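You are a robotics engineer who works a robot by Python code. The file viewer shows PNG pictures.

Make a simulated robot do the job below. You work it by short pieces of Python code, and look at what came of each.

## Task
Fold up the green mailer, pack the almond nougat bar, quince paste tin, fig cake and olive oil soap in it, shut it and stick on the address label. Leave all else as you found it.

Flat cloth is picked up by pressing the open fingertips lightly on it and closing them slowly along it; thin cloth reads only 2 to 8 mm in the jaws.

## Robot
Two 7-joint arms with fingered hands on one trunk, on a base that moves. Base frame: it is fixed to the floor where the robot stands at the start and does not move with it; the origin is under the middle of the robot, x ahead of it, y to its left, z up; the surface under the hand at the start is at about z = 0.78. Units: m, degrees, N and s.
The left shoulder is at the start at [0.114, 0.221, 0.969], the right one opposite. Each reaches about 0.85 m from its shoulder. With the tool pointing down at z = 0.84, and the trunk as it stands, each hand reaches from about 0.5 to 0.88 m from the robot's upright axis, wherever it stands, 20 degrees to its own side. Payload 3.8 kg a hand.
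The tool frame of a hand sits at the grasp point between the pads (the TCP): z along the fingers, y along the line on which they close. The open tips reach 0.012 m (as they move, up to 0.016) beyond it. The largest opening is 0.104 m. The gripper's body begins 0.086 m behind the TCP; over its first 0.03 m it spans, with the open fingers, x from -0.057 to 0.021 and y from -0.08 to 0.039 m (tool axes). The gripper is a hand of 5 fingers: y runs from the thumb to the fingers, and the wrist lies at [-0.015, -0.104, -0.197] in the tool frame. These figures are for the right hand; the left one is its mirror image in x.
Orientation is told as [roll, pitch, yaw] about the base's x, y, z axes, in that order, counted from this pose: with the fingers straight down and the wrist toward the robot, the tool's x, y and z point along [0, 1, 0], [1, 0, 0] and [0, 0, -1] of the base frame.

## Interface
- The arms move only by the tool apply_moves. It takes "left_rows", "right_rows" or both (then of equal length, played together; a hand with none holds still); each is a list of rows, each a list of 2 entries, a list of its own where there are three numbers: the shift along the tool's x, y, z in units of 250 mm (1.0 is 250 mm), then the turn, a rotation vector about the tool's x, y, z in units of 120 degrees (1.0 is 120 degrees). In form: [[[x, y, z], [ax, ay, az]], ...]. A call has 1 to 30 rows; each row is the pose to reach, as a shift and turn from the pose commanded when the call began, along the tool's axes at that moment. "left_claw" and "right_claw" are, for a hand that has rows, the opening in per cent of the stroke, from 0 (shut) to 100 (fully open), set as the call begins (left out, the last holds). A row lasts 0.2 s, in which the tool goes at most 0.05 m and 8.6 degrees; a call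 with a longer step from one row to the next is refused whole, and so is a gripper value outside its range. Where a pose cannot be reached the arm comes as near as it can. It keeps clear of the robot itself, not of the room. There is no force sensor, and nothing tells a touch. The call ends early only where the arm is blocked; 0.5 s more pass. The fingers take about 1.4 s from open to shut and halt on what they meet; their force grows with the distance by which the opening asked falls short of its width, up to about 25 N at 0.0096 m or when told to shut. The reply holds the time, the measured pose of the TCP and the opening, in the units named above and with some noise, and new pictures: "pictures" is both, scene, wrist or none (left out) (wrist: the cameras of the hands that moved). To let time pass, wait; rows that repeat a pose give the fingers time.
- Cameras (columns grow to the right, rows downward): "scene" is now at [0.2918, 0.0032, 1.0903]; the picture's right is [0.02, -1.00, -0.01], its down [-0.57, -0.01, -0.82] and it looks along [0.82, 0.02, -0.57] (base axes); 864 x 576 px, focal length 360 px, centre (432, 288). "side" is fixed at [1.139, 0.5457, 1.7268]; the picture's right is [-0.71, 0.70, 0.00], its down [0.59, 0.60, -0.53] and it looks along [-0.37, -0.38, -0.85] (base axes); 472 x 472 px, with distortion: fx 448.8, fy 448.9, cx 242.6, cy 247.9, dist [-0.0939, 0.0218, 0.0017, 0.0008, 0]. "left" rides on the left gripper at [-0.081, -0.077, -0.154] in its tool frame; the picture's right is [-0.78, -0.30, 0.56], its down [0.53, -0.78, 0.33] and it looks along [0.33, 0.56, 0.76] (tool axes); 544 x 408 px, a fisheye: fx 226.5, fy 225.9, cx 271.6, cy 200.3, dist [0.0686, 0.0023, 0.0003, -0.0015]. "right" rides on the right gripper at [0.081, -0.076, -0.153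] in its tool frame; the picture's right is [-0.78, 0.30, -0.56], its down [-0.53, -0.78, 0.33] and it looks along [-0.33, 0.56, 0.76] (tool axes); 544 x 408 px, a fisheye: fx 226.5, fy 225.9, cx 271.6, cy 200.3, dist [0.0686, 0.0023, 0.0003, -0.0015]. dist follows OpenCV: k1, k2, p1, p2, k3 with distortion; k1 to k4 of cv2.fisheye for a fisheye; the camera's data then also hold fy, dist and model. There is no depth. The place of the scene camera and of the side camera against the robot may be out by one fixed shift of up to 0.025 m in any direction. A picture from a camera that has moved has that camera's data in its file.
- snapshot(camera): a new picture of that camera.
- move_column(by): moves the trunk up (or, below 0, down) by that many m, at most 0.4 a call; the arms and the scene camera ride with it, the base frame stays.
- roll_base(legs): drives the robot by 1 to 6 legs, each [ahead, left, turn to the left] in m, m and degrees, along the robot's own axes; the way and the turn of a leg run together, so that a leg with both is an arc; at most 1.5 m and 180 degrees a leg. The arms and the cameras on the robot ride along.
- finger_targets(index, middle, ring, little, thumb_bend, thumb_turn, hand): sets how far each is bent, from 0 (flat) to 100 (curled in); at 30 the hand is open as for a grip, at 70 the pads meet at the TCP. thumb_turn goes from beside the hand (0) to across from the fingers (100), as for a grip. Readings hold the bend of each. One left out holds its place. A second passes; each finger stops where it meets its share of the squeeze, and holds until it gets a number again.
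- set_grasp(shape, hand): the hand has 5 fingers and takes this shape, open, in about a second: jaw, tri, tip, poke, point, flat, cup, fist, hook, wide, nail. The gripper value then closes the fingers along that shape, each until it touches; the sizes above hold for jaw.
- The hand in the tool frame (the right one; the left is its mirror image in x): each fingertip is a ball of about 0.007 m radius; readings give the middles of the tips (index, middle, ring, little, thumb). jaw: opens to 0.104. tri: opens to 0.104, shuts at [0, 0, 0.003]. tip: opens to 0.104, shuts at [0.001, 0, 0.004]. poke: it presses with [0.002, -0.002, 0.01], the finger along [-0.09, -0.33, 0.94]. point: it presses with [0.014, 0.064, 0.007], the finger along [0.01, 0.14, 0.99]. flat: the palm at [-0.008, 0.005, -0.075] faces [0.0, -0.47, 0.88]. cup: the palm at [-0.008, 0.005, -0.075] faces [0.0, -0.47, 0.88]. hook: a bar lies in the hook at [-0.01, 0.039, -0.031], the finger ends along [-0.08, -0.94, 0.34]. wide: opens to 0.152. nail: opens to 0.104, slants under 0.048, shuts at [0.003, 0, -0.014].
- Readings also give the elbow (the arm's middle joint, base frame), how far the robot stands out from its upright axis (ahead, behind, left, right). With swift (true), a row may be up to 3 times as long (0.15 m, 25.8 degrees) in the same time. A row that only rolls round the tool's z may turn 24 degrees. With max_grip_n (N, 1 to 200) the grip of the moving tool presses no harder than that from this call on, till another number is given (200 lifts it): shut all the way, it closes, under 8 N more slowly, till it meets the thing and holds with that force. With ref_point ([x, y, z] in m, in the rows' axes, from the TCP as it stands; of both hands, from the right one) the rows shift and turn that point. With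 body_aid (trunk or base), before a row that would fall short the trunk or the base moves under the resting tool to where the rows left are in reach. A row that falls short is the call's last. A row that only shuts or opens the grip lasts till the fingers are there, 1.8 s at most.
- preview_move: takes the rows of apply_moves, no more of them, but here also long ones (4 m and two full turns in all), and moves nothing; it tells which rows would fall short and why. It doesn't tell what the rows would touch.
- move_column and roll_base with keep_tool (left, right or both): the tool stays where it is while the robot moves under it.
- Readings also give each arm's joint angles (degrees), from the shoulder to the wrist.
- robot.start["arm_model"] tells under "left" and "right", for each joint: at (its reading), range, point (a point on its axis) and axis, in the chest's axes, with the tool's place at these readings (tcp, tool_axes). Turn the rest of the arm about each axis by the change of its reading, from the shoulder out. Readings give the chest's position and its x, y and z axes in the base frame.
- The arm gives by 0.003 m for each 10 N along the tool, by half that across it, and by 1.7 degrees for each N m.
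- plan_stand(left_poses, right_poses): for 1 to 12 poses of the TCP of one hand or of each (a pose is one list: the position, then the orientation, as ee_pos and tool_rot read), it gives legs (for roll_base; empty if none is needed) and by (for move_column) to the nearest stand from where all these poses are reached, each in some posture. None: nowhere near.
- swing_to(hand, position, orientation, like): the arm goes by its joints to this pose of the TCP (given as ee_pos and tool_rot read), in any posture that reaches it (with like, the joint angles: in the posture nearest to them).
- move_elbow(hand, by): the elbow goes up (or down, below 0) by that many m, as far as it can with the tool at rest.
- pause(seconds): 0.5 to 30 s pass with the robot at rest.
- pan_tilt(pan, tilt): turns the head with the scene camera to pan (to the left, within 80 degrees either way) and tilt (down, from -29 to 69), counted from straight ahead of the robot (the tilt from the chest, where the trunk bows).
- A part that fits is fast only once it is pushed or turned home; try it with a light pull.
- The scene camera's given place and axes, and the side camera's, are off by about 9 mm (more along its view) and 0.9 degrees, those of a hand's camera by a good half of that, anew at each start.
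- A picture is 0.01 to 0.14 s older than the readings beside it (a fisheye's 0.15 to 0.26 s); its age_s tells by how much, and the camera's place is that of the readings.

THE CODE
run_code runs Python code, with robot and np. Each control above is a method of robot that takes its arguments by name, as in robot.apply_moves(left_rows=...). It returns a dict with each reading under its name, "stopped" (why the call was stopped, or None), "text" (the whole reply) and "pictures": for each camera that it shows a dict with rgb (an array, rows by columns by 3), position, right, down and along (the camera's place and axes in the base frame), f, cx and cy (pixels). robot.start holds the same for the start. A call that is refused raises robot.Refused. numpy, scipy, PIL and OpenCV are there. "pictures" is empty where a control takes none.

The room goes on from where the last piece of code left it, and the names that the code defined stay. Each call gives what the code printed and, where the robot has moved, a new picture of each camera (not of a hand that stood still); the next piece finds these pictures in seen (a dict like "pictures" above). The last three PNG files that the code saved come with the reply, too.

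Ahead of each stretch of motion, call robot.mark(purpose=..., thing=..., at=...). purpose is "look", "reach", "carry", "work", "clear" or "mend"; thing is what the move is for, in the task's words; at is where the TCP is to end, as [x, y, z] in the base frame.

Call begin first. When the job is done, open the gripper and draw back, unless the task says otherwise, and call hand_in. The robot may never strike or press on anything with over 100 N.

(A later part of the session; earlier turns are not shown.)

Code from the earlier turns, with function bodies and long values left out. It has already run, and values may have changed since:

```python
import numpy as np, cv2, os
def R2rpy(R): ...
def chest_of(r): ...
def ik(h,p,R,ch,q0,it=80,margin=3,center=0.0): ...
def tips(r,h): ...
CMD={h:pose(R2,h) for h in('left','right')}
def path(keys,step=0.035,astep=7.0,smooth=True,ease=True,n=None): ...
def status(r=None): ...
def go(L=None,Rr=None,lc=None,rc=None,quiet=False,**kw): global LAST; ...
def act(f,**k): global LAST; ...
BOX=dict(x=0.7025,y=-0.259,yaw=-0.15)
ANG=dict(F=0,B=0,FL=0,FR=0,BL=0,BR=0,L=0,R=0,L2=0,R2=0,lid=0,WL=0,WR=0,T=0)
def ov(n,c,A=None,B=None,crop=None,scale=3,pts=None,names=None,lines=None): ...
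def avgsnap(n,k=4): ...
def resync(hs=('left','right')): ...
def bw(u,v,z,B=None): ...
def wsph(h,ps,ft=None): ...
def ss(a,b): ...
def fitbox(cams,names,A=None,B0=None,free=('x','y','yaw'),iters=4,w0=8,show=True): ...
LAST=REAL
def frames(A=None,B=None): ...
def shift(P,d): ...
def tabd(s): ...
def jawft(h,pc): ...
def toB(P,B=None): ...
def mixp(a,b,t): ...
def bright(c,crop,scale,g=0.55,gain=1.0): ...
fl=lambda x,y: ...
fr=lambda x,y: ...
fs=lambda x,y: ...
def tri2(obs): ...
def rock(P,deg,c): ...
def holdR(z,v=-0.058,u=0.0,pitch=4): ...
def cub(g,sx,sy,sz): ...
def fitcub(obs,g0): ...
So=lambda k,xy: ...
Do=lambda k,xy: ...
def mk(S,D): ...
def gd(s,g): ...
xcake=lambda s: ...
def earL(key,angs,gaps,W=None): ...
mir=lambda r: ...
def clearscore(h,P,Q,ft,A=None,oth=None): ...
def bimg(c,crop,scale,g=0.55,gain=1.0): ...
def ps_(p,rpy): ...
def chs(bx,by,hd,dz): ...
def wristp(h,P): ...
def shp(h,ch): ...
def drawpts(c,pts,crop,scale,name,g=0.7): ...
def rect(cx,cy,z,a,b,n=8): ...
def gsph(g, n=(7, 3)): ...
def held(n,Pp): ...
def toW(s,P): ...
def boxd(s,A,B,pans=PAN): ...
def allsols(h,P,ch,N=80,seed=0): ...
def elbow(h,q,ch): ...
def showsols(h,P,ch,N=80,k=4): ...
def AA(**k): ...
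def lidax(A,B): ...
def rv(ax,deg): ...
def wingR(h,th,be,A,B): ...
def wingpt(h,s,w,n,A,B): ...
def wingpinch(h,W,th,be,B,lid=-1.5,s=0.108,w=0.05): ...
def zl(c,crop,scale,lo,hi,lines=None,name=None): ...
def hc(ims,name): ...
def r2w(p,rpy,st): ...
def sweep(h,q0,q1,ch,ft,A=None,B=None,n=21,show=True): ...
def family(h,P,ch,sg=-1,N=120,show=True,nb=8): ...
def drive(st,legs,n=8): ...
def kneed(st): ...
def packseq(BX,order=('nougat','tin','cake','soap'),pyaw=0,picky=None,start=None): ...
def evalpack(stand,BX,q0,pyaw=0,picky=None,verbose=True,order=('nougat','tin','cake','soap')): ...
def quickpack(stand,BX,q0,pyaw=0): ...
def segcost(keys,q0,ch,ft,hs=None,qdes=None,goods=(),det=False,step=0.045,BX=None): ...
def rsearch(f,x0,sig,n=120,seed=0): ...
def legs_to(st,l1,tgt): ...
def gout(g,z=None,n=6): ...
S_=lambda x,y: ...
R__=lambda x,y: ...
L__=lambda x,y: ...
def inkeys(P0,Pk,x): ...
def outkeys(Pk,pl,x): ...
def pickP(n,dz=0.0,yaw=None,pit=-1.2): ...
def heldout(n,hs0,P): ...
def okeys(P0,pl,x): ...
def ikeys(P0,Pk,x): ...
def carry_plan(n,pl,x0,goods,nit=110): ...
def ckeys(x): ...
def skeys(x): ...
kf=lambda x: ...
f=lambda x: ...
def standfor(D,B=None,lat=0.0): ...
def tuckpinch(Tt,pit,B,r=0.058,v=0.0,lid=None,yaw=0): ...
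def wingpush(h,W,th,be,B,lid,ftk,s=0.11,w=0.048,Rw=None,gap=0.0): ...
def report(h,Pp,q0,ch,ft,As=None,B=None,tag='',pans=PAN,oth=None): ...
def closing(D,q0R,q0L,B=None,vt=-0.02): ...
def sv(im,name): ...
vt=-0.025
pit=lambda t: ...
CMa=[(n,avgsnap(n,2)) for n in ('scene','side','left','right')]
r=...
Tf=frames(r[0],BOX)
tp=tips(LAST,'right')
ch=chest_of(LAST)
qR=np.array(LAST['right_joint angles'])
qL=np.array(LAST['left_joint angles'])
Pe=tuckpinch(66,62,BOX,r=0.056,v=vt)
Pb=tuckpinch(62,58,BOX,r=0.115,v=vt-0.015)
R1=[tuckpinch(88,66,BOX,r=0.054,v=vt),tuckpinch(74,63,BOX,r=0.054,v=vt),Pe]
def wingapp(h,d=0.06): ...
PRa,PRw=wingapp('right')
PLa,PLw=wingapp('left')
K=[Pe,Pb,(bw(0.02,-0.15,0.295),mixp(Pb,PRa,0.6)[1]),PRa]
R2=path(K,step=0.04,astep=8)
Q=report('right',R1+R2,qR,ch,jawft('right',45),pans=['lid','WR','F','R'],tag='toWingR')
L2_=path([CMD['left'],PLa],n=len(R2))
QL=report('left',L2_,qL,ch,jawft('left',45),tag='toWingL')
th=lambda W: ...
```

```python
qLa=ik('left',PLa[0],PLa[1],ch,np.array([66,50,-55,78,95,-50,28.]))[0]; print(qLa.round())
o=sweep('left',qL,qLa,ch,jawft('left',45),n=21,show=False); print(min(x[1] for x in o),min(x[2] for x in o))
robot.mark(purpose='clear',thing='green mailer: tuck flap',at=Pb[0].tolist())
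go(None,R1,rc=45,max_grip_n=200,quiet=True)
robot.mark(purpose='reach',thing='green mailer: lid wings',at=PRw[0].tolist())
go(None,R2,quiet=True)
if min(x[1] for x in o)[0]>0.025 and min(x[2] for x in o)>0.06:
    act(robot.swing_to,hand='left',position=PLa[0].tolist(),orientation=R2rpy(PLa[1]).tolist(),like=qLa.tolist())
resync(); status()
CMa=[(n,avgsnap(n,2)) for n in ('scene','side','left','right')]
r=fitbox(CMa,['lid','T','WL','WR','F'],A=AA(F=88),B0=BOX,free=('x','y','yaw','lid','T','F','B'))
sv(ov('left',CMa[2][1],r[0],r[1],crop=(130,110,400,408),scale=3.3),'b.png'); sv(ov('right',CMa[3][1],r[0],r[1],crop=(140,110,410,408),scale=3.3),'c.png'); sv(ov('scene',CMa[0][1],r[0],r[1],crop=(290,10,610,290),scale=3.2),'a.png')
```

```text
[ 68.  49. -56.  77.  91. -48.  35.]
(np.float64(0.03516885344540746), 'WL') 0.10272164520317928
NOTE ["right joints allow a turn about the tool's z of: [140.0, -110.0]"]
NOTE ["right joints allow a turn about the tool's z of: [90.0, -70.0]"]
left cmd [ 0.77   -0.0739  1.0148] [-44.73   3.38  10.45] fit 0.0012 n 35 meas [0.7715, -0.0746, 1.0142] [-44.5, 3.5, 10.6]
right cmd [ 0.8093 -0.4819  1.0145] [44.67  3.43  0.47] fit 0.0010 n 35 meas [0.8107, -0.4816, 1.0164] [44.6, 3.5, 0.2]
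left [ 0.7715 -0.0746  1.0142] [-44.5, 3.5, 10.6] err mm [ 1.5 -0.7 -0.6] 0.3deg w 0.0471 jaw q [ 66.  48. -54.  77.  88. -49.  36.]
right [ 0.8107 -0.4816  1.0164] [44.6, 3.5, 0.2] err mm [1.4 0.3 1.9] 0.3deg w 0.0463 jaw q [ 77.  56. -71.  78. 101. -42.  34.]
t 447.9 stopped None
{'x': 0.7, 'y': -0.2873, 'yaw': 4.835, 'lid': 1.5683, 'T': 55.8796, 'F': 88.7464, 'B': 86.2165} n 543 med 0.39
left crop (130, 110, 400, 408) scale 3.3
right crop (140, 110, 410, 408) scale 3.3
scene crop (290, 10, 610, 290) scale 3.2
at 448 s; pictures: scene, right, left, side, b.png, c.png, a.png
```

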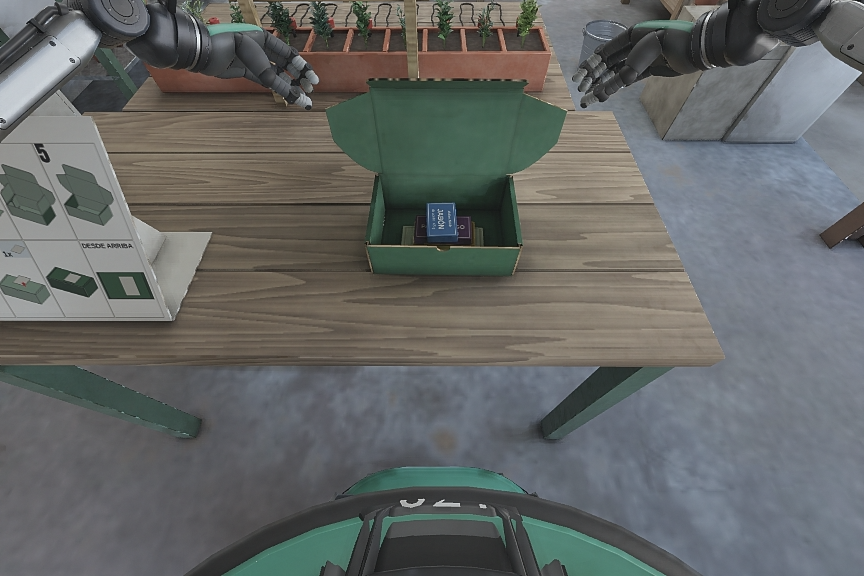

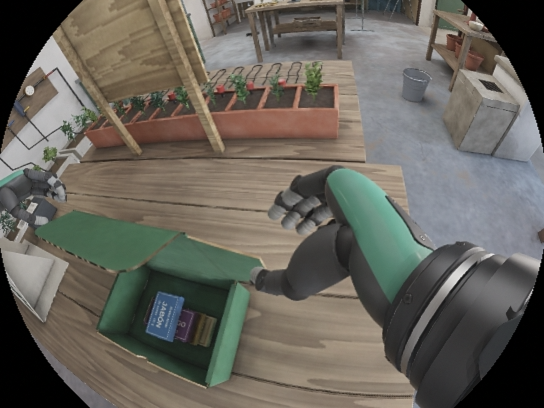

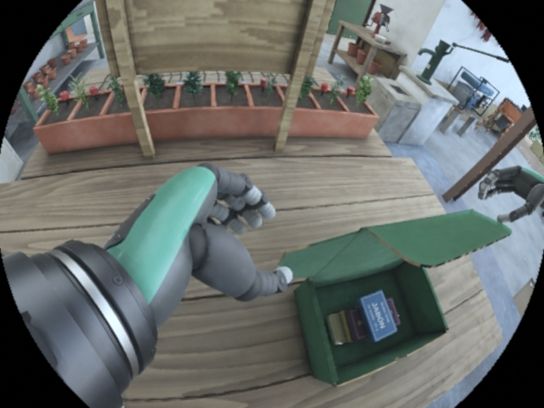

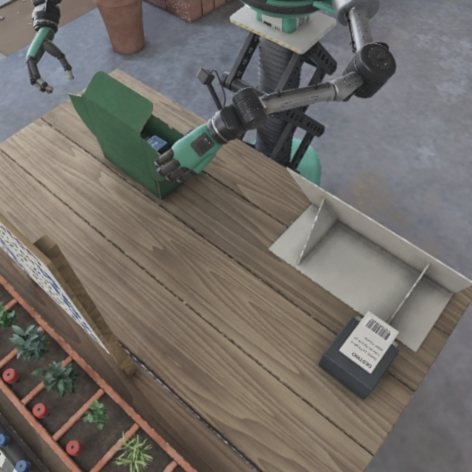

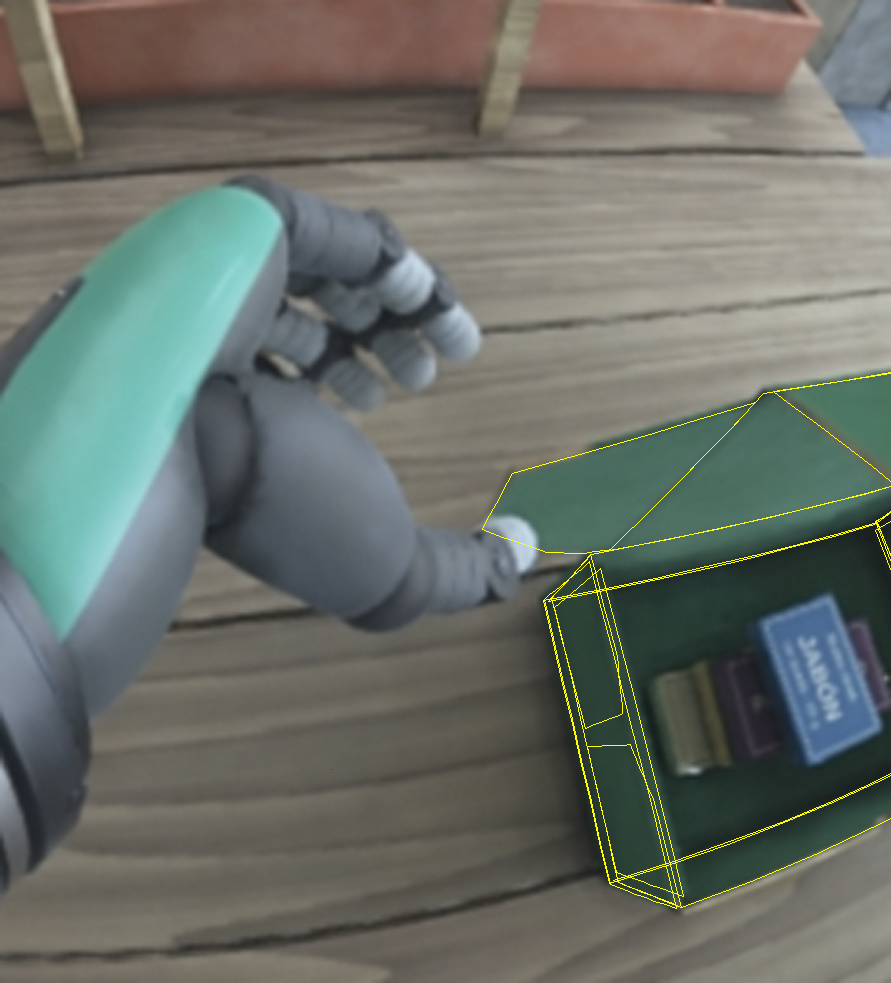

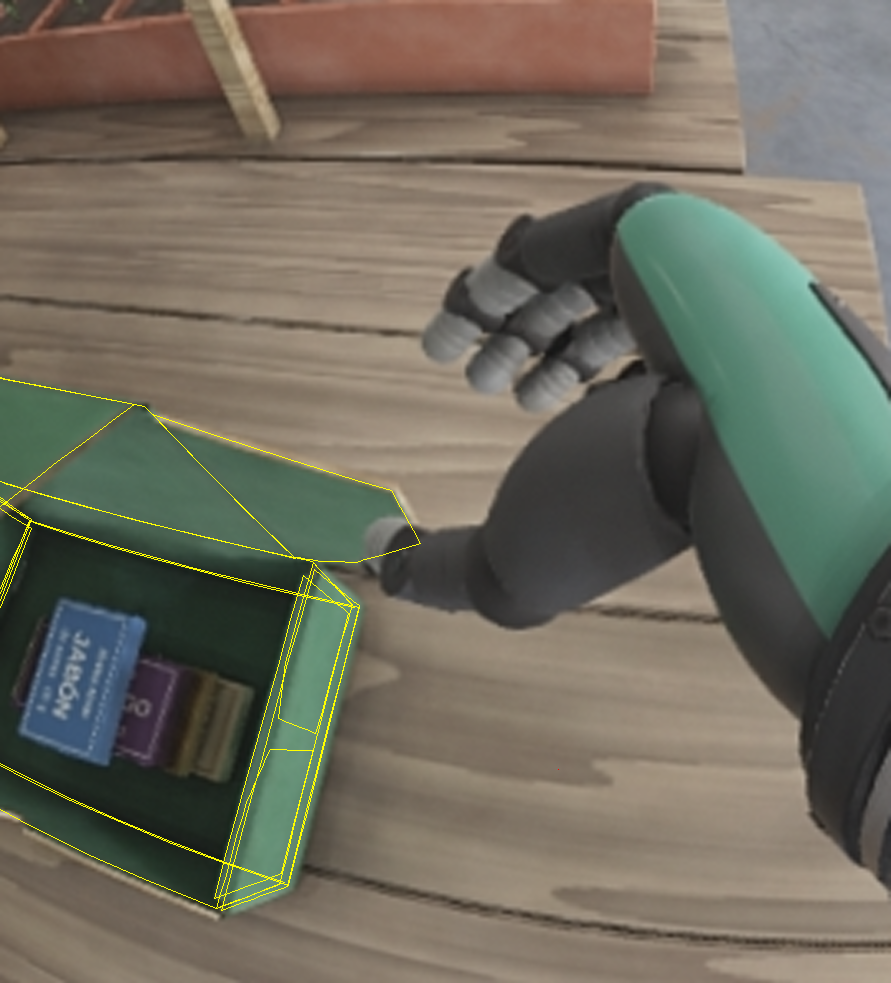

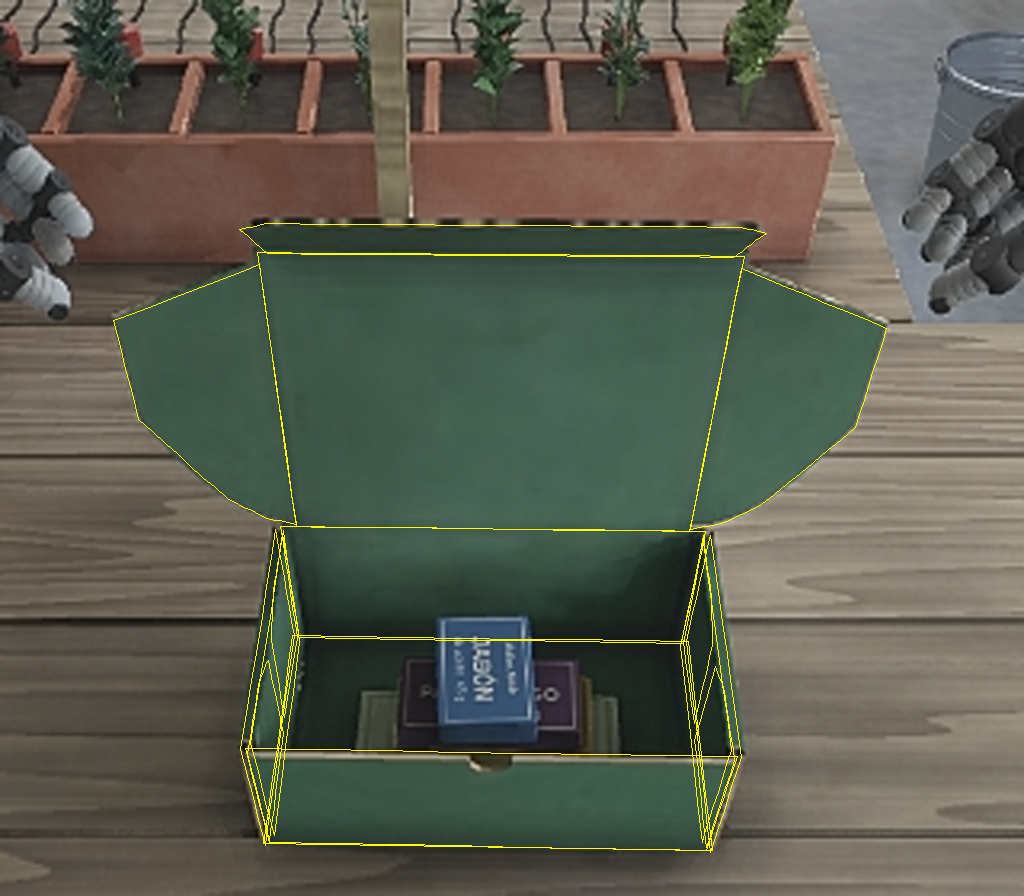

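```python
BOX.update(r[1]); ANG.update(lid=1.5,T=56,B=86.2,F=87.5)
WP=lambda h,W,t=None,l=None: wingpinch(h,W,th(W) if t is None else t,45,BOX,lid=ANG['lid'] if l is None else l,s=0.106,w=0.049)
go(path([CMD['left'],WP('left',0)],n=3),path([CMD['right'],WP('right',0)],n=3),quiet=True)
robot.mark(purpose='work',thing='green mailer: fold the lid wings',at=WP('right',80)[0].tolist())
go([WP('left',0)],[WP('right',0)],lc=0,rc=0,max_grip_n=25)
print(LAST['left_fingertips'],LAST['right_fingertips'])
Ws=[7,14,21,28,35,42,48]
go([WP('left',W) for W in Ws],[WP('right',W) for W in Ws])
print(LAST['left_fingertips'],LAST['right_fingertips'])
def fitW(A0,free=('x','y','yaw','lid','WL','WR'),n=2,names=('lid','T','WL','WR','F')):
    global CMa
    CMa=[(k,avgsnap(k,n)) for k in ('scene','side','left','right')]
    return fitbox(CMa,list(names),A=A0,B0=BOX,free=free)
def showW(r,cl=(130,110,420,408),cr_=(120,110,410,408),cs_=(290,10,610,290)):
    sv(ov('left',CMa[2][1],r[0],r[1],crop=cl,scale=3.2),'b.png'); sv(ov('right',CMa[3][1],r[0],r[1],crop=cr_,scale=3.2),'c.png'); sv(ov('scene',CMa[0][1],r[0],r[1],crop=cs_,scale=3.2),'a.png')
r=fitW(AA(WL=40,WR=40,lid=4)); showW(r)
```

```text
NOTE ["left joints allow a turn about the tool's z of: [70.0, -90.0]", "right joints allow a turn about the tool's z of: [100.0, -70.0]"]
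NOTE ["left joints allow a turn about the tool's z of: [70.0, -90.0]", "right joints allow a turn about the tool's z of: [100.0, -70.0]"]
left [ 0.7761 -0.118   0.9742] [-44.5, 2.5, 9.9] err mm [ 0.  -0.4  1.9] 0.4deg w 0.003 jaw q [ 63.  44. -56.  78.  83. -43.  40.]
right [ 0.8037 -0.4412  0.9735] [44.7, 2.3, -0.1] err mm [0.2 0.5 1.2] 0.1deg w 0.0005 jaw q [ 73.  53. -74.  81.  94. -35.  40.]
t 451.3 stopped None
[[-0.0057, 0.0057, 0.004], [0.0115, 0.0064, 0.0041], [0.0278, 0.0057, -0.0003], [0.0417, 0.0049, -0.0122], [-0.0008, -0.0112, 0.0024]] [[0.0058, 0.0064, 0.0032], [-0.0119, 0.0058, 0.0031], [-0.0279, 0.0074, 0.0005], [-0.0435, 0.0037, -0.0119], [0.0, -0.0071, 0.0031]]
NOTE ["left joints allow a turn about the tool's z of: [360.0, -120.0]", "right joints allow a turn about the tool's z of: [110.0, -360.0]"]
left [ 0.7385 -0.1338  0.9752] [-43.5, 1.6, 43.3] err mm [-1.   2.5  1.4] 0.5deg w 0.0 jaw q [ 56.  48. -57. 106.  27. -61. 110.]
right [ 0.7644 -0.4319  0.9745] [43.9, 1.5, -33.5] err mm [ 0.1 -2.5  0.7] 0.5deg w 0.0003 jaw q [ 70.  57. -75. 109.  29. -56. 122.]
t 453.3 stopped None
[[-0.0091, 0.005, 0.004], [0.0107, 0.0048, 0.0026], [0.027, 0.0048, -0.0004], [0.0421, 0.0033, -0.0108], [-0.0009, -0.0072, 0.0011]] [[0.0077, 0.0064, 0.0032], [-0.011, 0.0046, 0.0031], [-0.0281, 0.0039, -0.0006], [-0.0433, 0.003, -0.0118], [0.0018, -0.0058, 0.0023]]
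{'x': 0.6941, 'y': -0.2876, 'yaw': 5.266, 'lid': -1.0687, 'WL': 44.6091, 'WR': 46.0555} n 456 med 0.89
left crop (130, 110, 420, 408) scale 3.2
right crop (120, 110, 410, 408) scale 3.2
scene crop (290, 10, 610, 290) scale 3.2
at 453 s; pictures: scene, right, left, side, b.png, c.png, a.png
```

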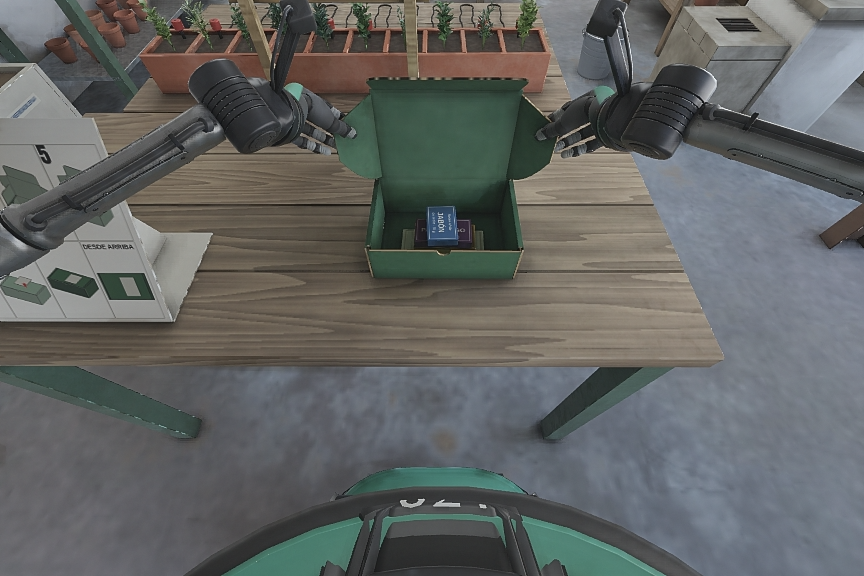

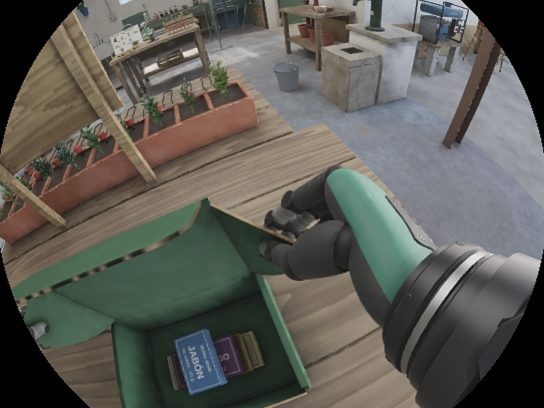

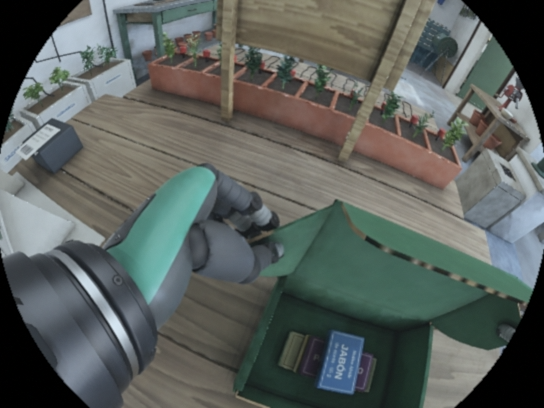

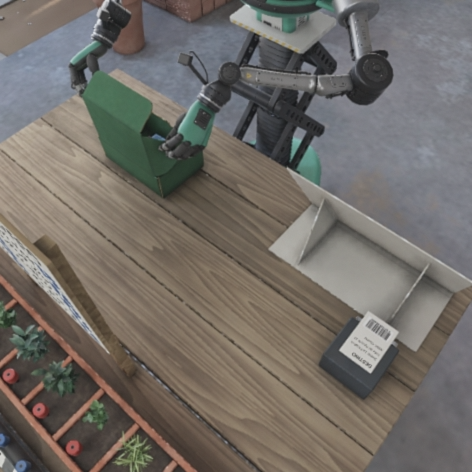

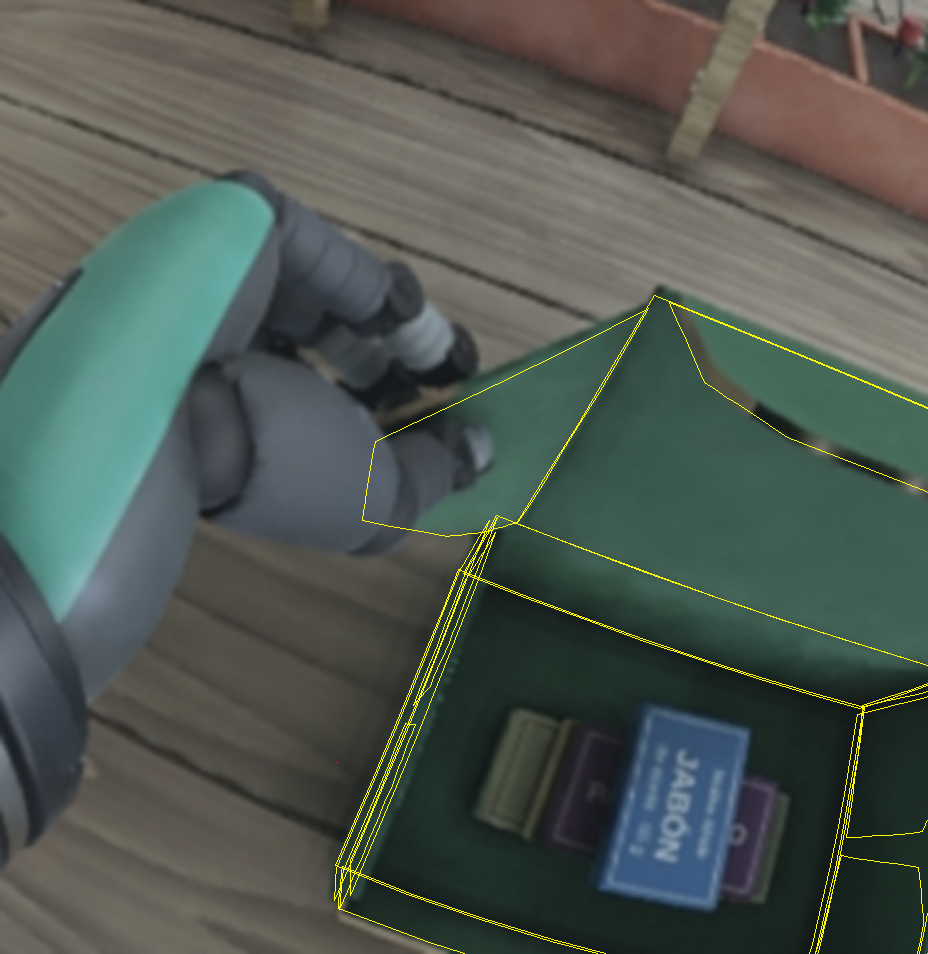

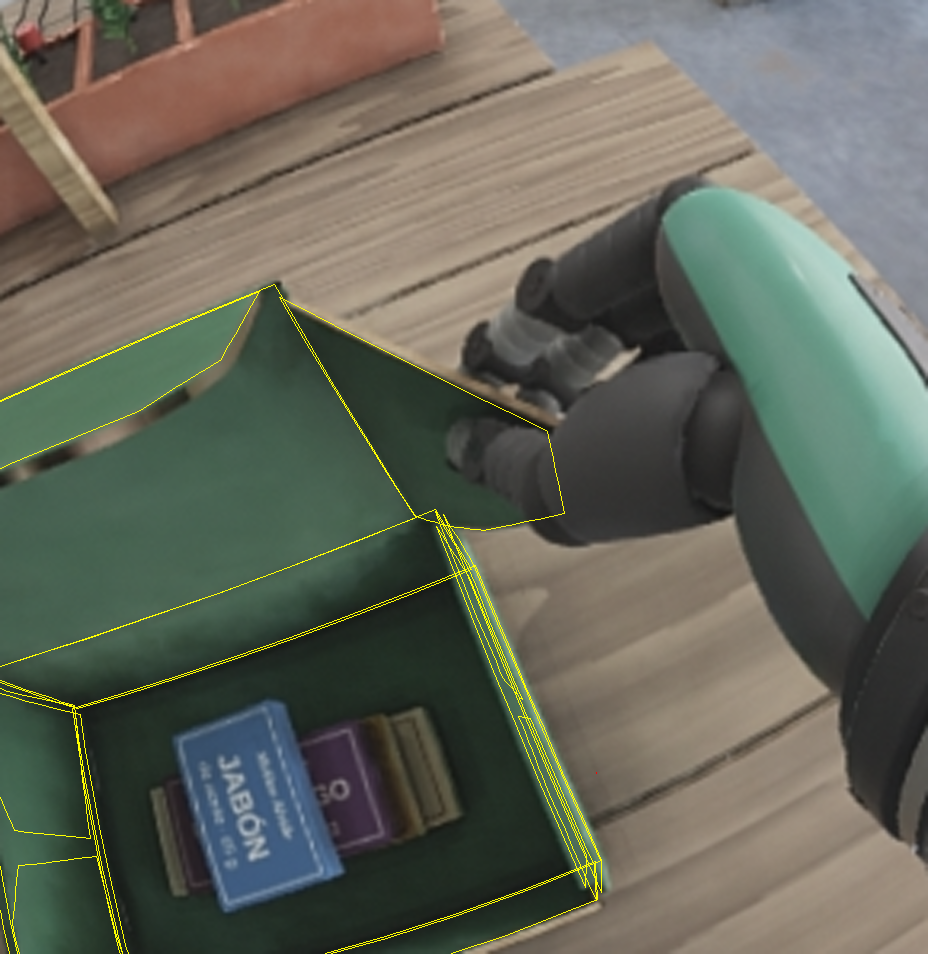

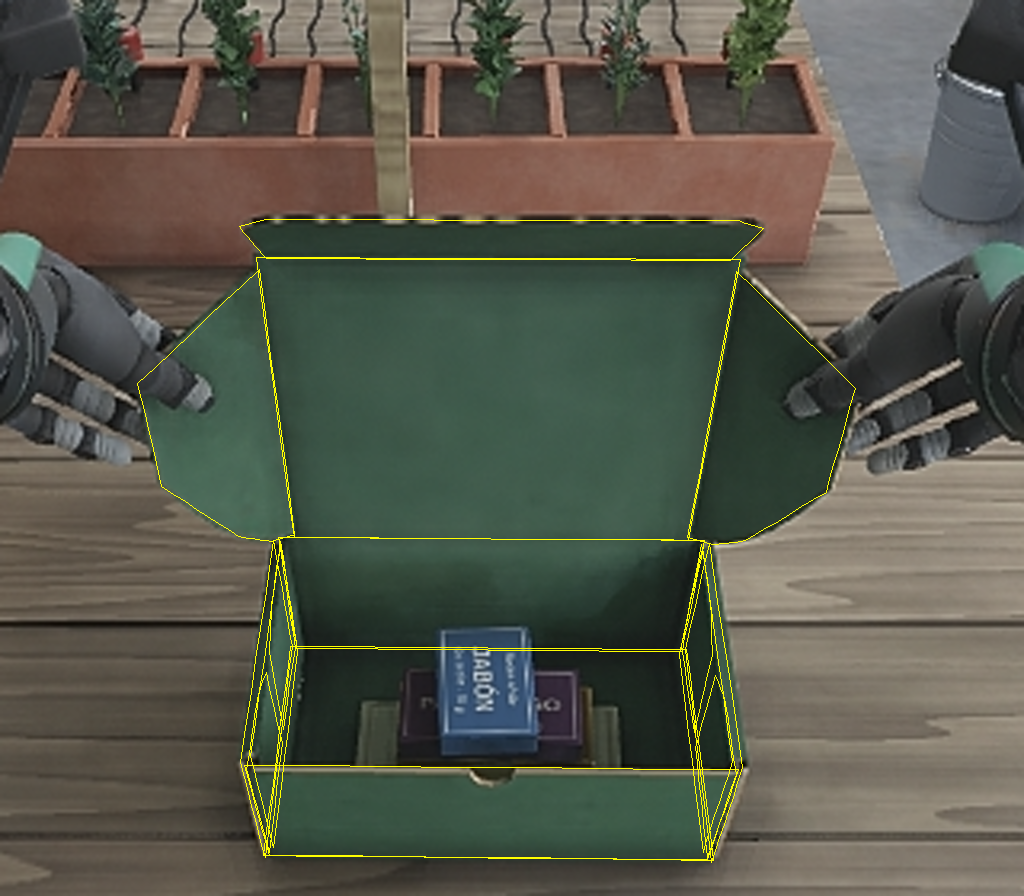

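```python
BOX.update(r[1]); ANG.update(lid=-1.0)
def tipsW(h,A,B):
    Tf=frames(A,B); k='WR' if h=='right' else 'WL'; o=(np.linalg.inv(Tf[k])@np.c_[tips(LAST,h),np.ones(5)].T).T[:,:3]
    return np.c_[o[:,0]-0.1615,np.abs(o[:,1])-0.1115,o[:,2]]
for h in ('left','right'): print(h,tipsW(h,r[0],BOX).round(4).tolist())
WP2=lambda h,W,t: wingpinch(h,W,t,45,BOX,lid=-1.0,s=0.106,w=0.049)
for h in ('left','right'): print((WP2(h,48,th(48))[0]-CMD[h][0]).round(4))
ch=chest_of(LAST); seq={}
for h in ('left','right'):
    q=np.array(LAST[h+'_joint angles'])
    st1=[(56,41),(64,44),(72,47),(80,49),(87,51)]
    P1=[WP2(h,W,t) for W,t in st1]
    q=report(h,P1,q,ch,jawft(h,0),[AA(WL=W,WR=W) for W,t in st1],tag='fold',pans=['lid','T','F','L','R','B'])[-1]
    st2=[(87,49,12),(88,46,27),(90,42,42),(93,38,56),(96,34,65),(100,30,65)]
    P2=[wingpush(h,W,t,45,BOX,-1.0,jawft(h,pc)+np.array([0,0,0.0008]),s=0.11,w=0.047) for W,t,pc in st2]
    q=report(h,P2,q,ch,lambda i: jawft(h,st2[i][2]),[AA(WL=W,WR=W) for W,t,pc in st2],tag='open',pans=['lid','T','F','L','R','B'])[-1]
    seq[h]=(P1,P2); print(np.round([toB(P[0]) for P in P1[-1:]+P2],4).tolist())
print([round(ss(wsph('left',a,jawft('left',40)),wsph('right',b,jawft('right',40))),3) if np.isscalar(ss(wsph('left',a),wsph('right',b))) else np.min(ss(wsph('left',a),wsph('right',b))) for a,b in zip(seq['left'][0]+seq['left'][1],seq['right'][0]+seq['right'][1])])
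```

```text
left [[0.1123, 0.042, -0.0049], [0.0989, 0.0566, -0.0069], [0.0892, 0.0698, -0.0088], [0.0853, 0.0878, -0.0095], [0.1079, 0.0511, 0.0062]]
right [[0.1111, 0.0451, -0.0074], [0.0975, 0.058, -0.0077], [0.0875, 0.0723, -0.0093], [0.084, 0.0908, -0.0109], [0.1069, 0.0513, 0.004]]
[-0.0022  0.0004  0.0013]
[0.     0.0006 0.0013]
fold       l n 5 err 0.000 jm  34(j6) q6min 67 dq  6 box 0.033 lid card 0.20 [ 57  38 -60 109  17 -81 123] [0.34 0.07 1.06]
open       l n 6 err 0.000 jm  29(j4) q6min 63 dq  4 box 0.040 lid card 0.21 [ 55  48 -58 115  31 -63 108] [0.31 0.11 1.08]
[[0.0432, 0.1169, 0.1943], [0.0331, 0.1185, 0.196], [0.0275, 0.1128, 0.1962], [0.021, 0.1073, 0.1965], [0.0142, 0.1022, 0.1969], [0.0091, 0.0993, 0.1972], [0.0079, 0.0986, 0.1973]]
fold       r n 5 err 0.000 jm  33(j4) q6min 61 dq  6 box 0.033 lid card 0.52 [ 71  47 -76 111  25 -76 134] [ 0.43 -0.72  1.12]
open       r n 6 err 0.000 jm  26(j4) q6min 57 dq  5 box 0.040 lid card 0.51 [ 70  57 -76 117  34 -57 118] [ 0.4  -0.76  1.13]
[[0.0432, -0.1169, 0.1943], [0.0331, -0.1184, 0.1961], [0.0274, -0.1127, 0.1964], [0.0208, -0.1072, 0.1968], [0.0139, -0.102, 0.1973], [0.0087, -0.0992, 0.1976], [0.0074, -0.0985, 0.1977]]
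Traceback (most recent call last):
  File "code230", line 18, in <module>
    print([round(ss(wsph('left',a,jawft('left',40)),wsph('right',b,jawft('right',40))),3) if np.isscalar(ss(wsph('left',a),wsph('right',b))) else np.min(ss(wsph('left',a),wsph('right',b))) for a,b in zip(seq['left'][0]+seq['left'][1],seq['right'][0]+seq['right'][1])])
                                                                                                                                                  ~~~~~~^^^^^^^^^^^^^^^^^^^^^^^^^^^^^^^^^^^^
numpy._core._exceptions._UFuncNoLoopError: ufunc 'minimum' did not contain a loop with signature matching types (dtype('<U32'), dtype('<U32')) -> None
at 453 s; pictures: none, as the robot has not moved
```

```python
def push2(h,W,t,pc,lid=-1.0,s=0.111,w=0.045,B=None,Rw=None):
    return wingpush(h,W,t,45,B or BOX,lid,jawft(h,pc)+np.array([0,0,0.0008]),s=s,w=w,gap=-0.002,Rw=Rw)
st2=[(88,49,10),(90,46,25),(93,42,40),(96,38,54),(99,34,65),(102,30,65)]
P2={h:[push2(h,*a) for a in st2] for h in ('left','right')}
print(np.round([toB(P[0]) for P in seq['right'][0][-1:]+P2['right']],4).tolist())
print([ss(wsph('left',a,jawft('left',40)),wsph('right',b,jawft('right',40))) for a,b in zip(seq['left'][0][-1:]+P2['left'],seq['right'][0][-1:]+P2['right'])])
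go(seq['left'][0],seq['right'][0])
r=fitW(AA(WL=83,WR=83,lid=-1),n=1)
for h in ('left','right'): print(h,tipsW(h,r[0],r[1]).round(4).tolist())
showW(r)
```

```text
[[0.0432, -0.1169, 0.1943], [0.0355, -0.1163, 0.1969], [0.0298, -0.1098, 0.1972], [0.0233, -0.1036, 0.1976], [0.0166, -0.0984, 0.1981], [0.0109, -0.095, 0.1984], [0.0099, -0.0953, 0.1985]]
[(np.float64(0.1306537587914514), 'cam', 'cam'), (np.float64(0.1363053353515905), 'cam', 'cam'), (np.float64(0.13355061626401574), 'cam', 'cam'), (np.float64(0.1347926226768023), 'cam', 'cam'), (np.float64(0.13848385334331512), 'cam', 'cam'), (np.float64(0.13940290872728023), 'thumb', 'thumb'), (np.float64(0.14314618619688513), 'thumb', 'thumb')]
NOTE ["left joints allow a turn about the tool's z of: [360.0, -90.0]", "right joints allow a turn about the tool's z of: [80.0, -360.0]"]
left [ 0.7259 -0.1629  0.9776] [-41.4, 2.3, 57.6] err mm [-0.5  4.4  1.3] 1.4deg w 0.0004 jaw q [ 57.  38. -59. 109.  16. -82. 124.]
right [ 0.7484 -0.4052  0.9781] [41.3, 2.3, -46.9] err mm [ 0.5 -5.1  1.8] 1.3deg w 0.0012 jaw q [ 71.  47. -76. 111.  24. -77. 135.]
t 454.9 stopped None
{'x': 0.689, 'y': -0.2882, 'yaw': 5.8741, 'lid': -4.0907, 'WL': 75.5058, 'WR': 78.5615} n 440 med 0.64
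left [[0.1078, 0.0417, -0.0002], [0.098, 0.0536, -0.0034], [0.0889, 0.0696, -0.0056], [0.0838, 0.0824, -0.0151], [0.1072, 0.0512, 0.0103]]
right [[0.1073, 0.0456, -0.0065], [0.0979, 0.0547, -0.0087], [0.0889, 0.0705, -0.0102], [0.0837, 0.0861, -0.0205], [0.1081, 0.0541, 0.005]]
left crop (130, 110, 420, 408) scale 3.2
right crop (120, 110, 410, 408) scale 3.2
scene crop (290, 10, 610, 290) scale 3.2
at 455 s; pictures: scene, right, left, side, b.png, c.png, a.png
```

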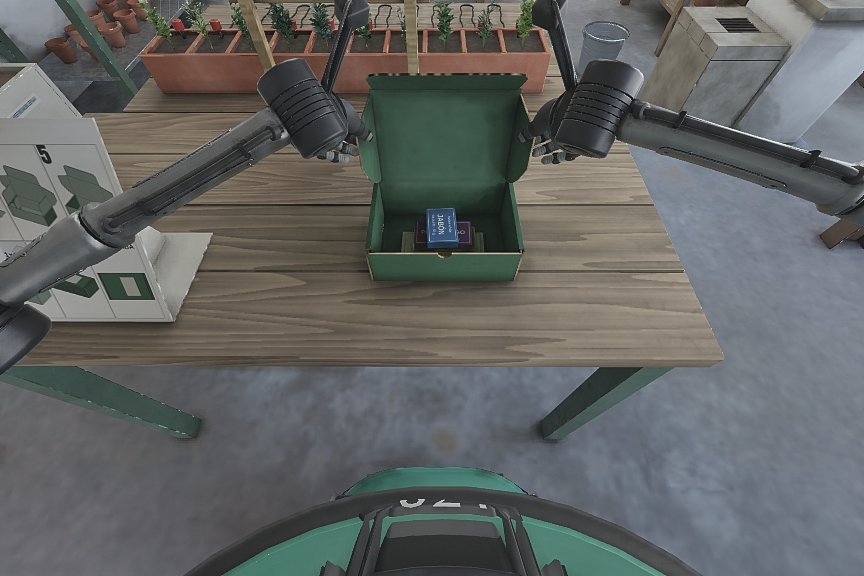

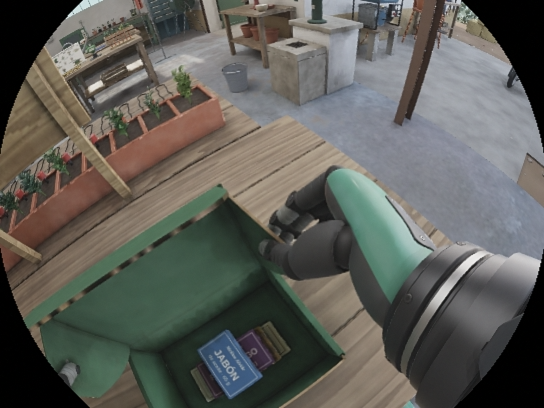

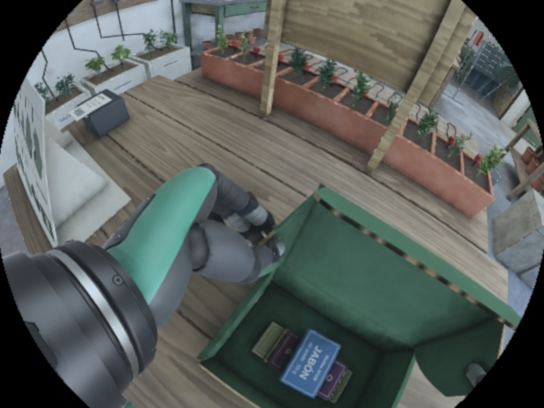

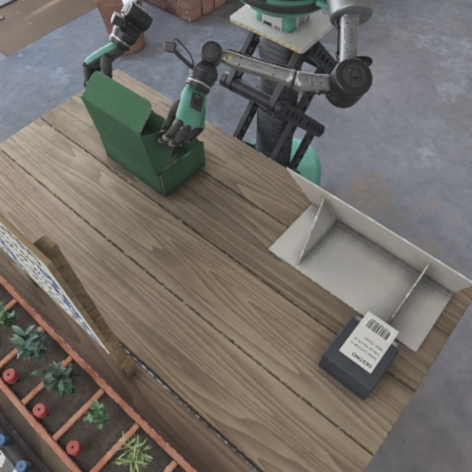

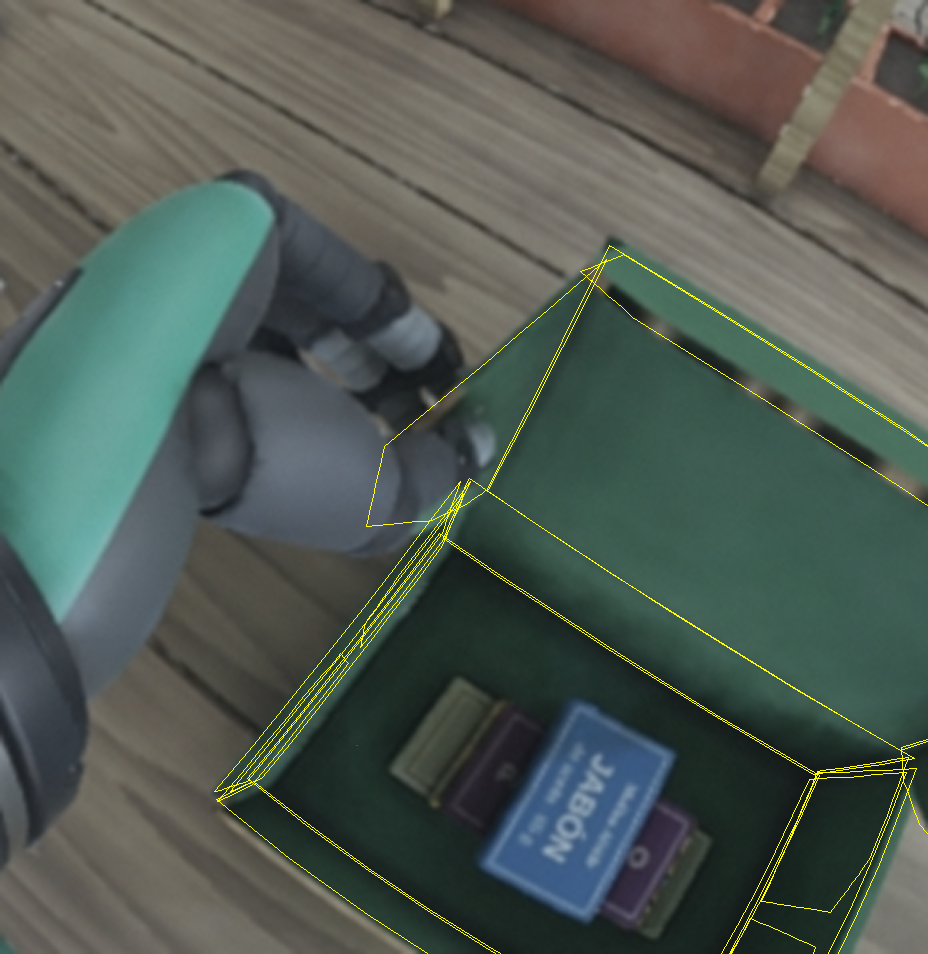

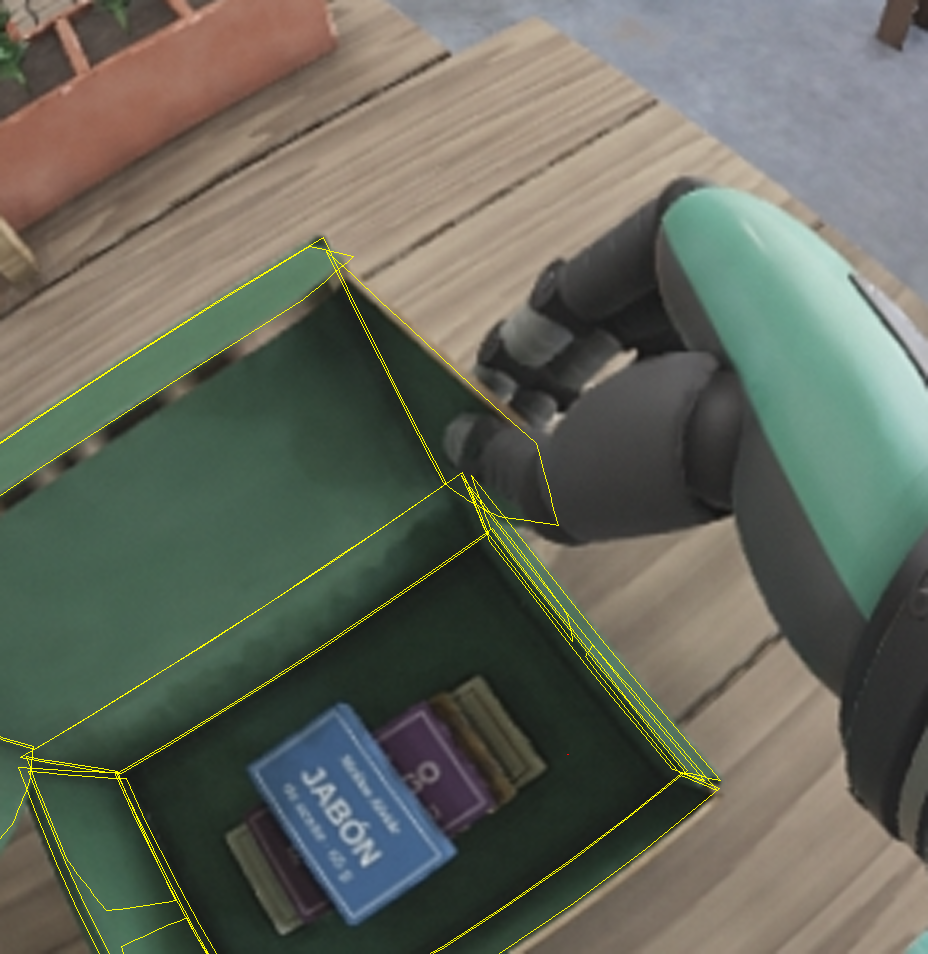

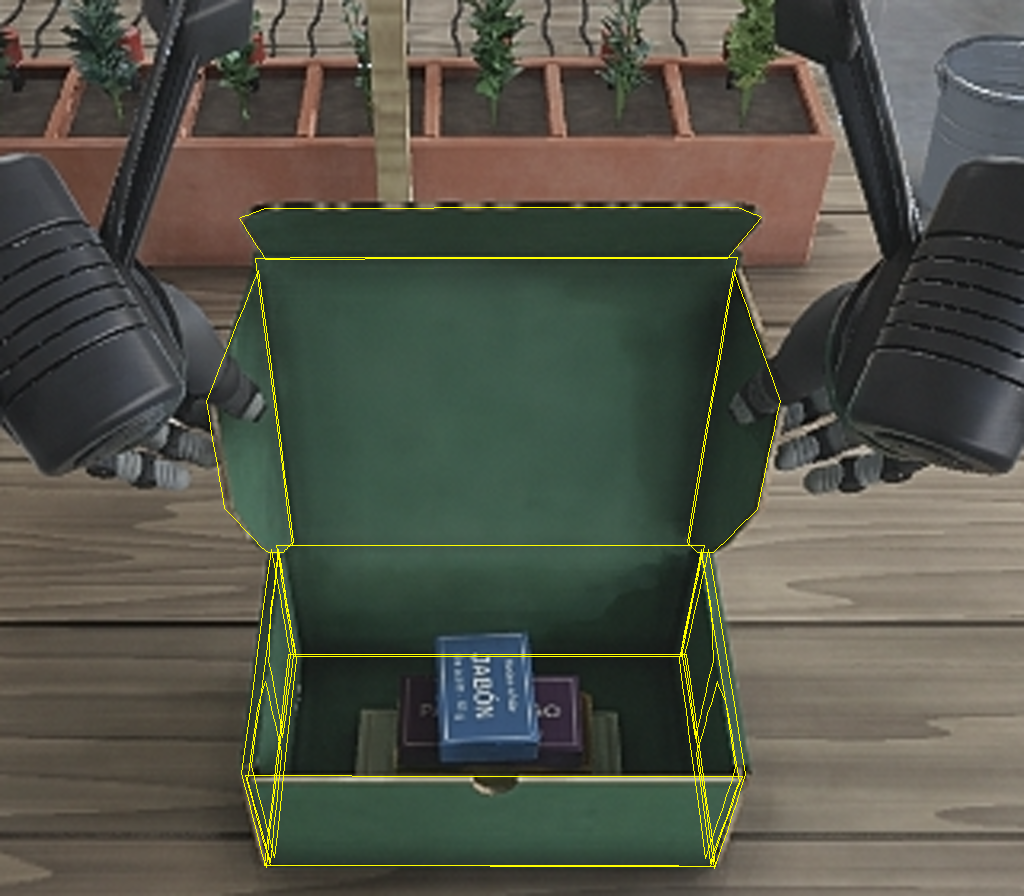

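```python
BOX.update(x=0.6895,y=-0.2879,yaw=5.6); ANG.update(lid=-3.5)
st2=[(88,49,10),(91,46,25),(94,42,40),(97,38,54),(101,34,65),(105,30,65)]
P2={h:[push2(h,*a,lid=-3.3,s=0.1075,w=0.045) for a in st2] for h in ('left','right')}
print([(P2[h][0][0]-CMD[h][0]).round(4) for h in P2])
go(P2['left'],P2['right'],lc=65,rc=65,max_grip_n=200)
r=fitW(AA(WL=96,WR=96,lid=-3),n=2)
for h in ('left','right'): print(h,tipsW(h,r[0],r[1]).round(4).tolist(), toB(tips(LAST,h)[0],r[1]).round(4))
showW(r)
```

```text
[array([-0.0087, -0.0009,  0.001 ]), array([-0.0075,  0.0003,  0.001 ])]
NOTE ["left joints allow a turn about the tool's z of: [60.0, -100.0]", "right joints allow a turn about the tool's z of: [100.0, -360.0]"]
left [ 0.696  -0.1934  0.9792] [-41.5, 6.1, 35.9] err mm [ 0.9  0.5 -0.4] 0.3deg w 0.0689 jaw q [ 56.  46. -57. 113.  33. -66. 107.]
right [ 0.7134 -0.3799  0.9804] [41.5, 6.0, -24.5] err mm [ 0.5 -0.9  0.3] 0.4deg w 0.0686 jaw q [ 70.  55. -74. 115.  38. -58. 116.]
t 456.6 stopped None
{'x': 0.6871, 'y': -0.289, 'yaw': 6.0218, 'lid': -3.6328, 'WL': 104.1161, 'WR': 107.0671} n 408 med 0.39
left [[0.1108, 0.0304, -0.0097], [0.0957, 0.0434, -0.0181], [0.0865, 0.0472, -0.0325], [0.0839, 0.0513, -0.0509], [0.1033, 0.1221, 0.0103]] [0.0672 0.1135 0.1963]
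right [[0.1105, 0.0295, -0.0123], [0.0968, 0.0451, -0.0202], [0.0866, 0.0486, -0.0349], [0.0847, 0.0514, -0.0551], [0.1035, 0.124, 0.0051]] [ 0.0672 -0.1146  0.196 ]
left crop (130, 110, 420, 408) scale 3.2
right crop (120, 110, 410, 408) scale 3.2
scene crop (290, 10, 610, 290) scale 3.2
at 458 s; pictures: scene, right, left, side, b.png, c.png, a.png
```

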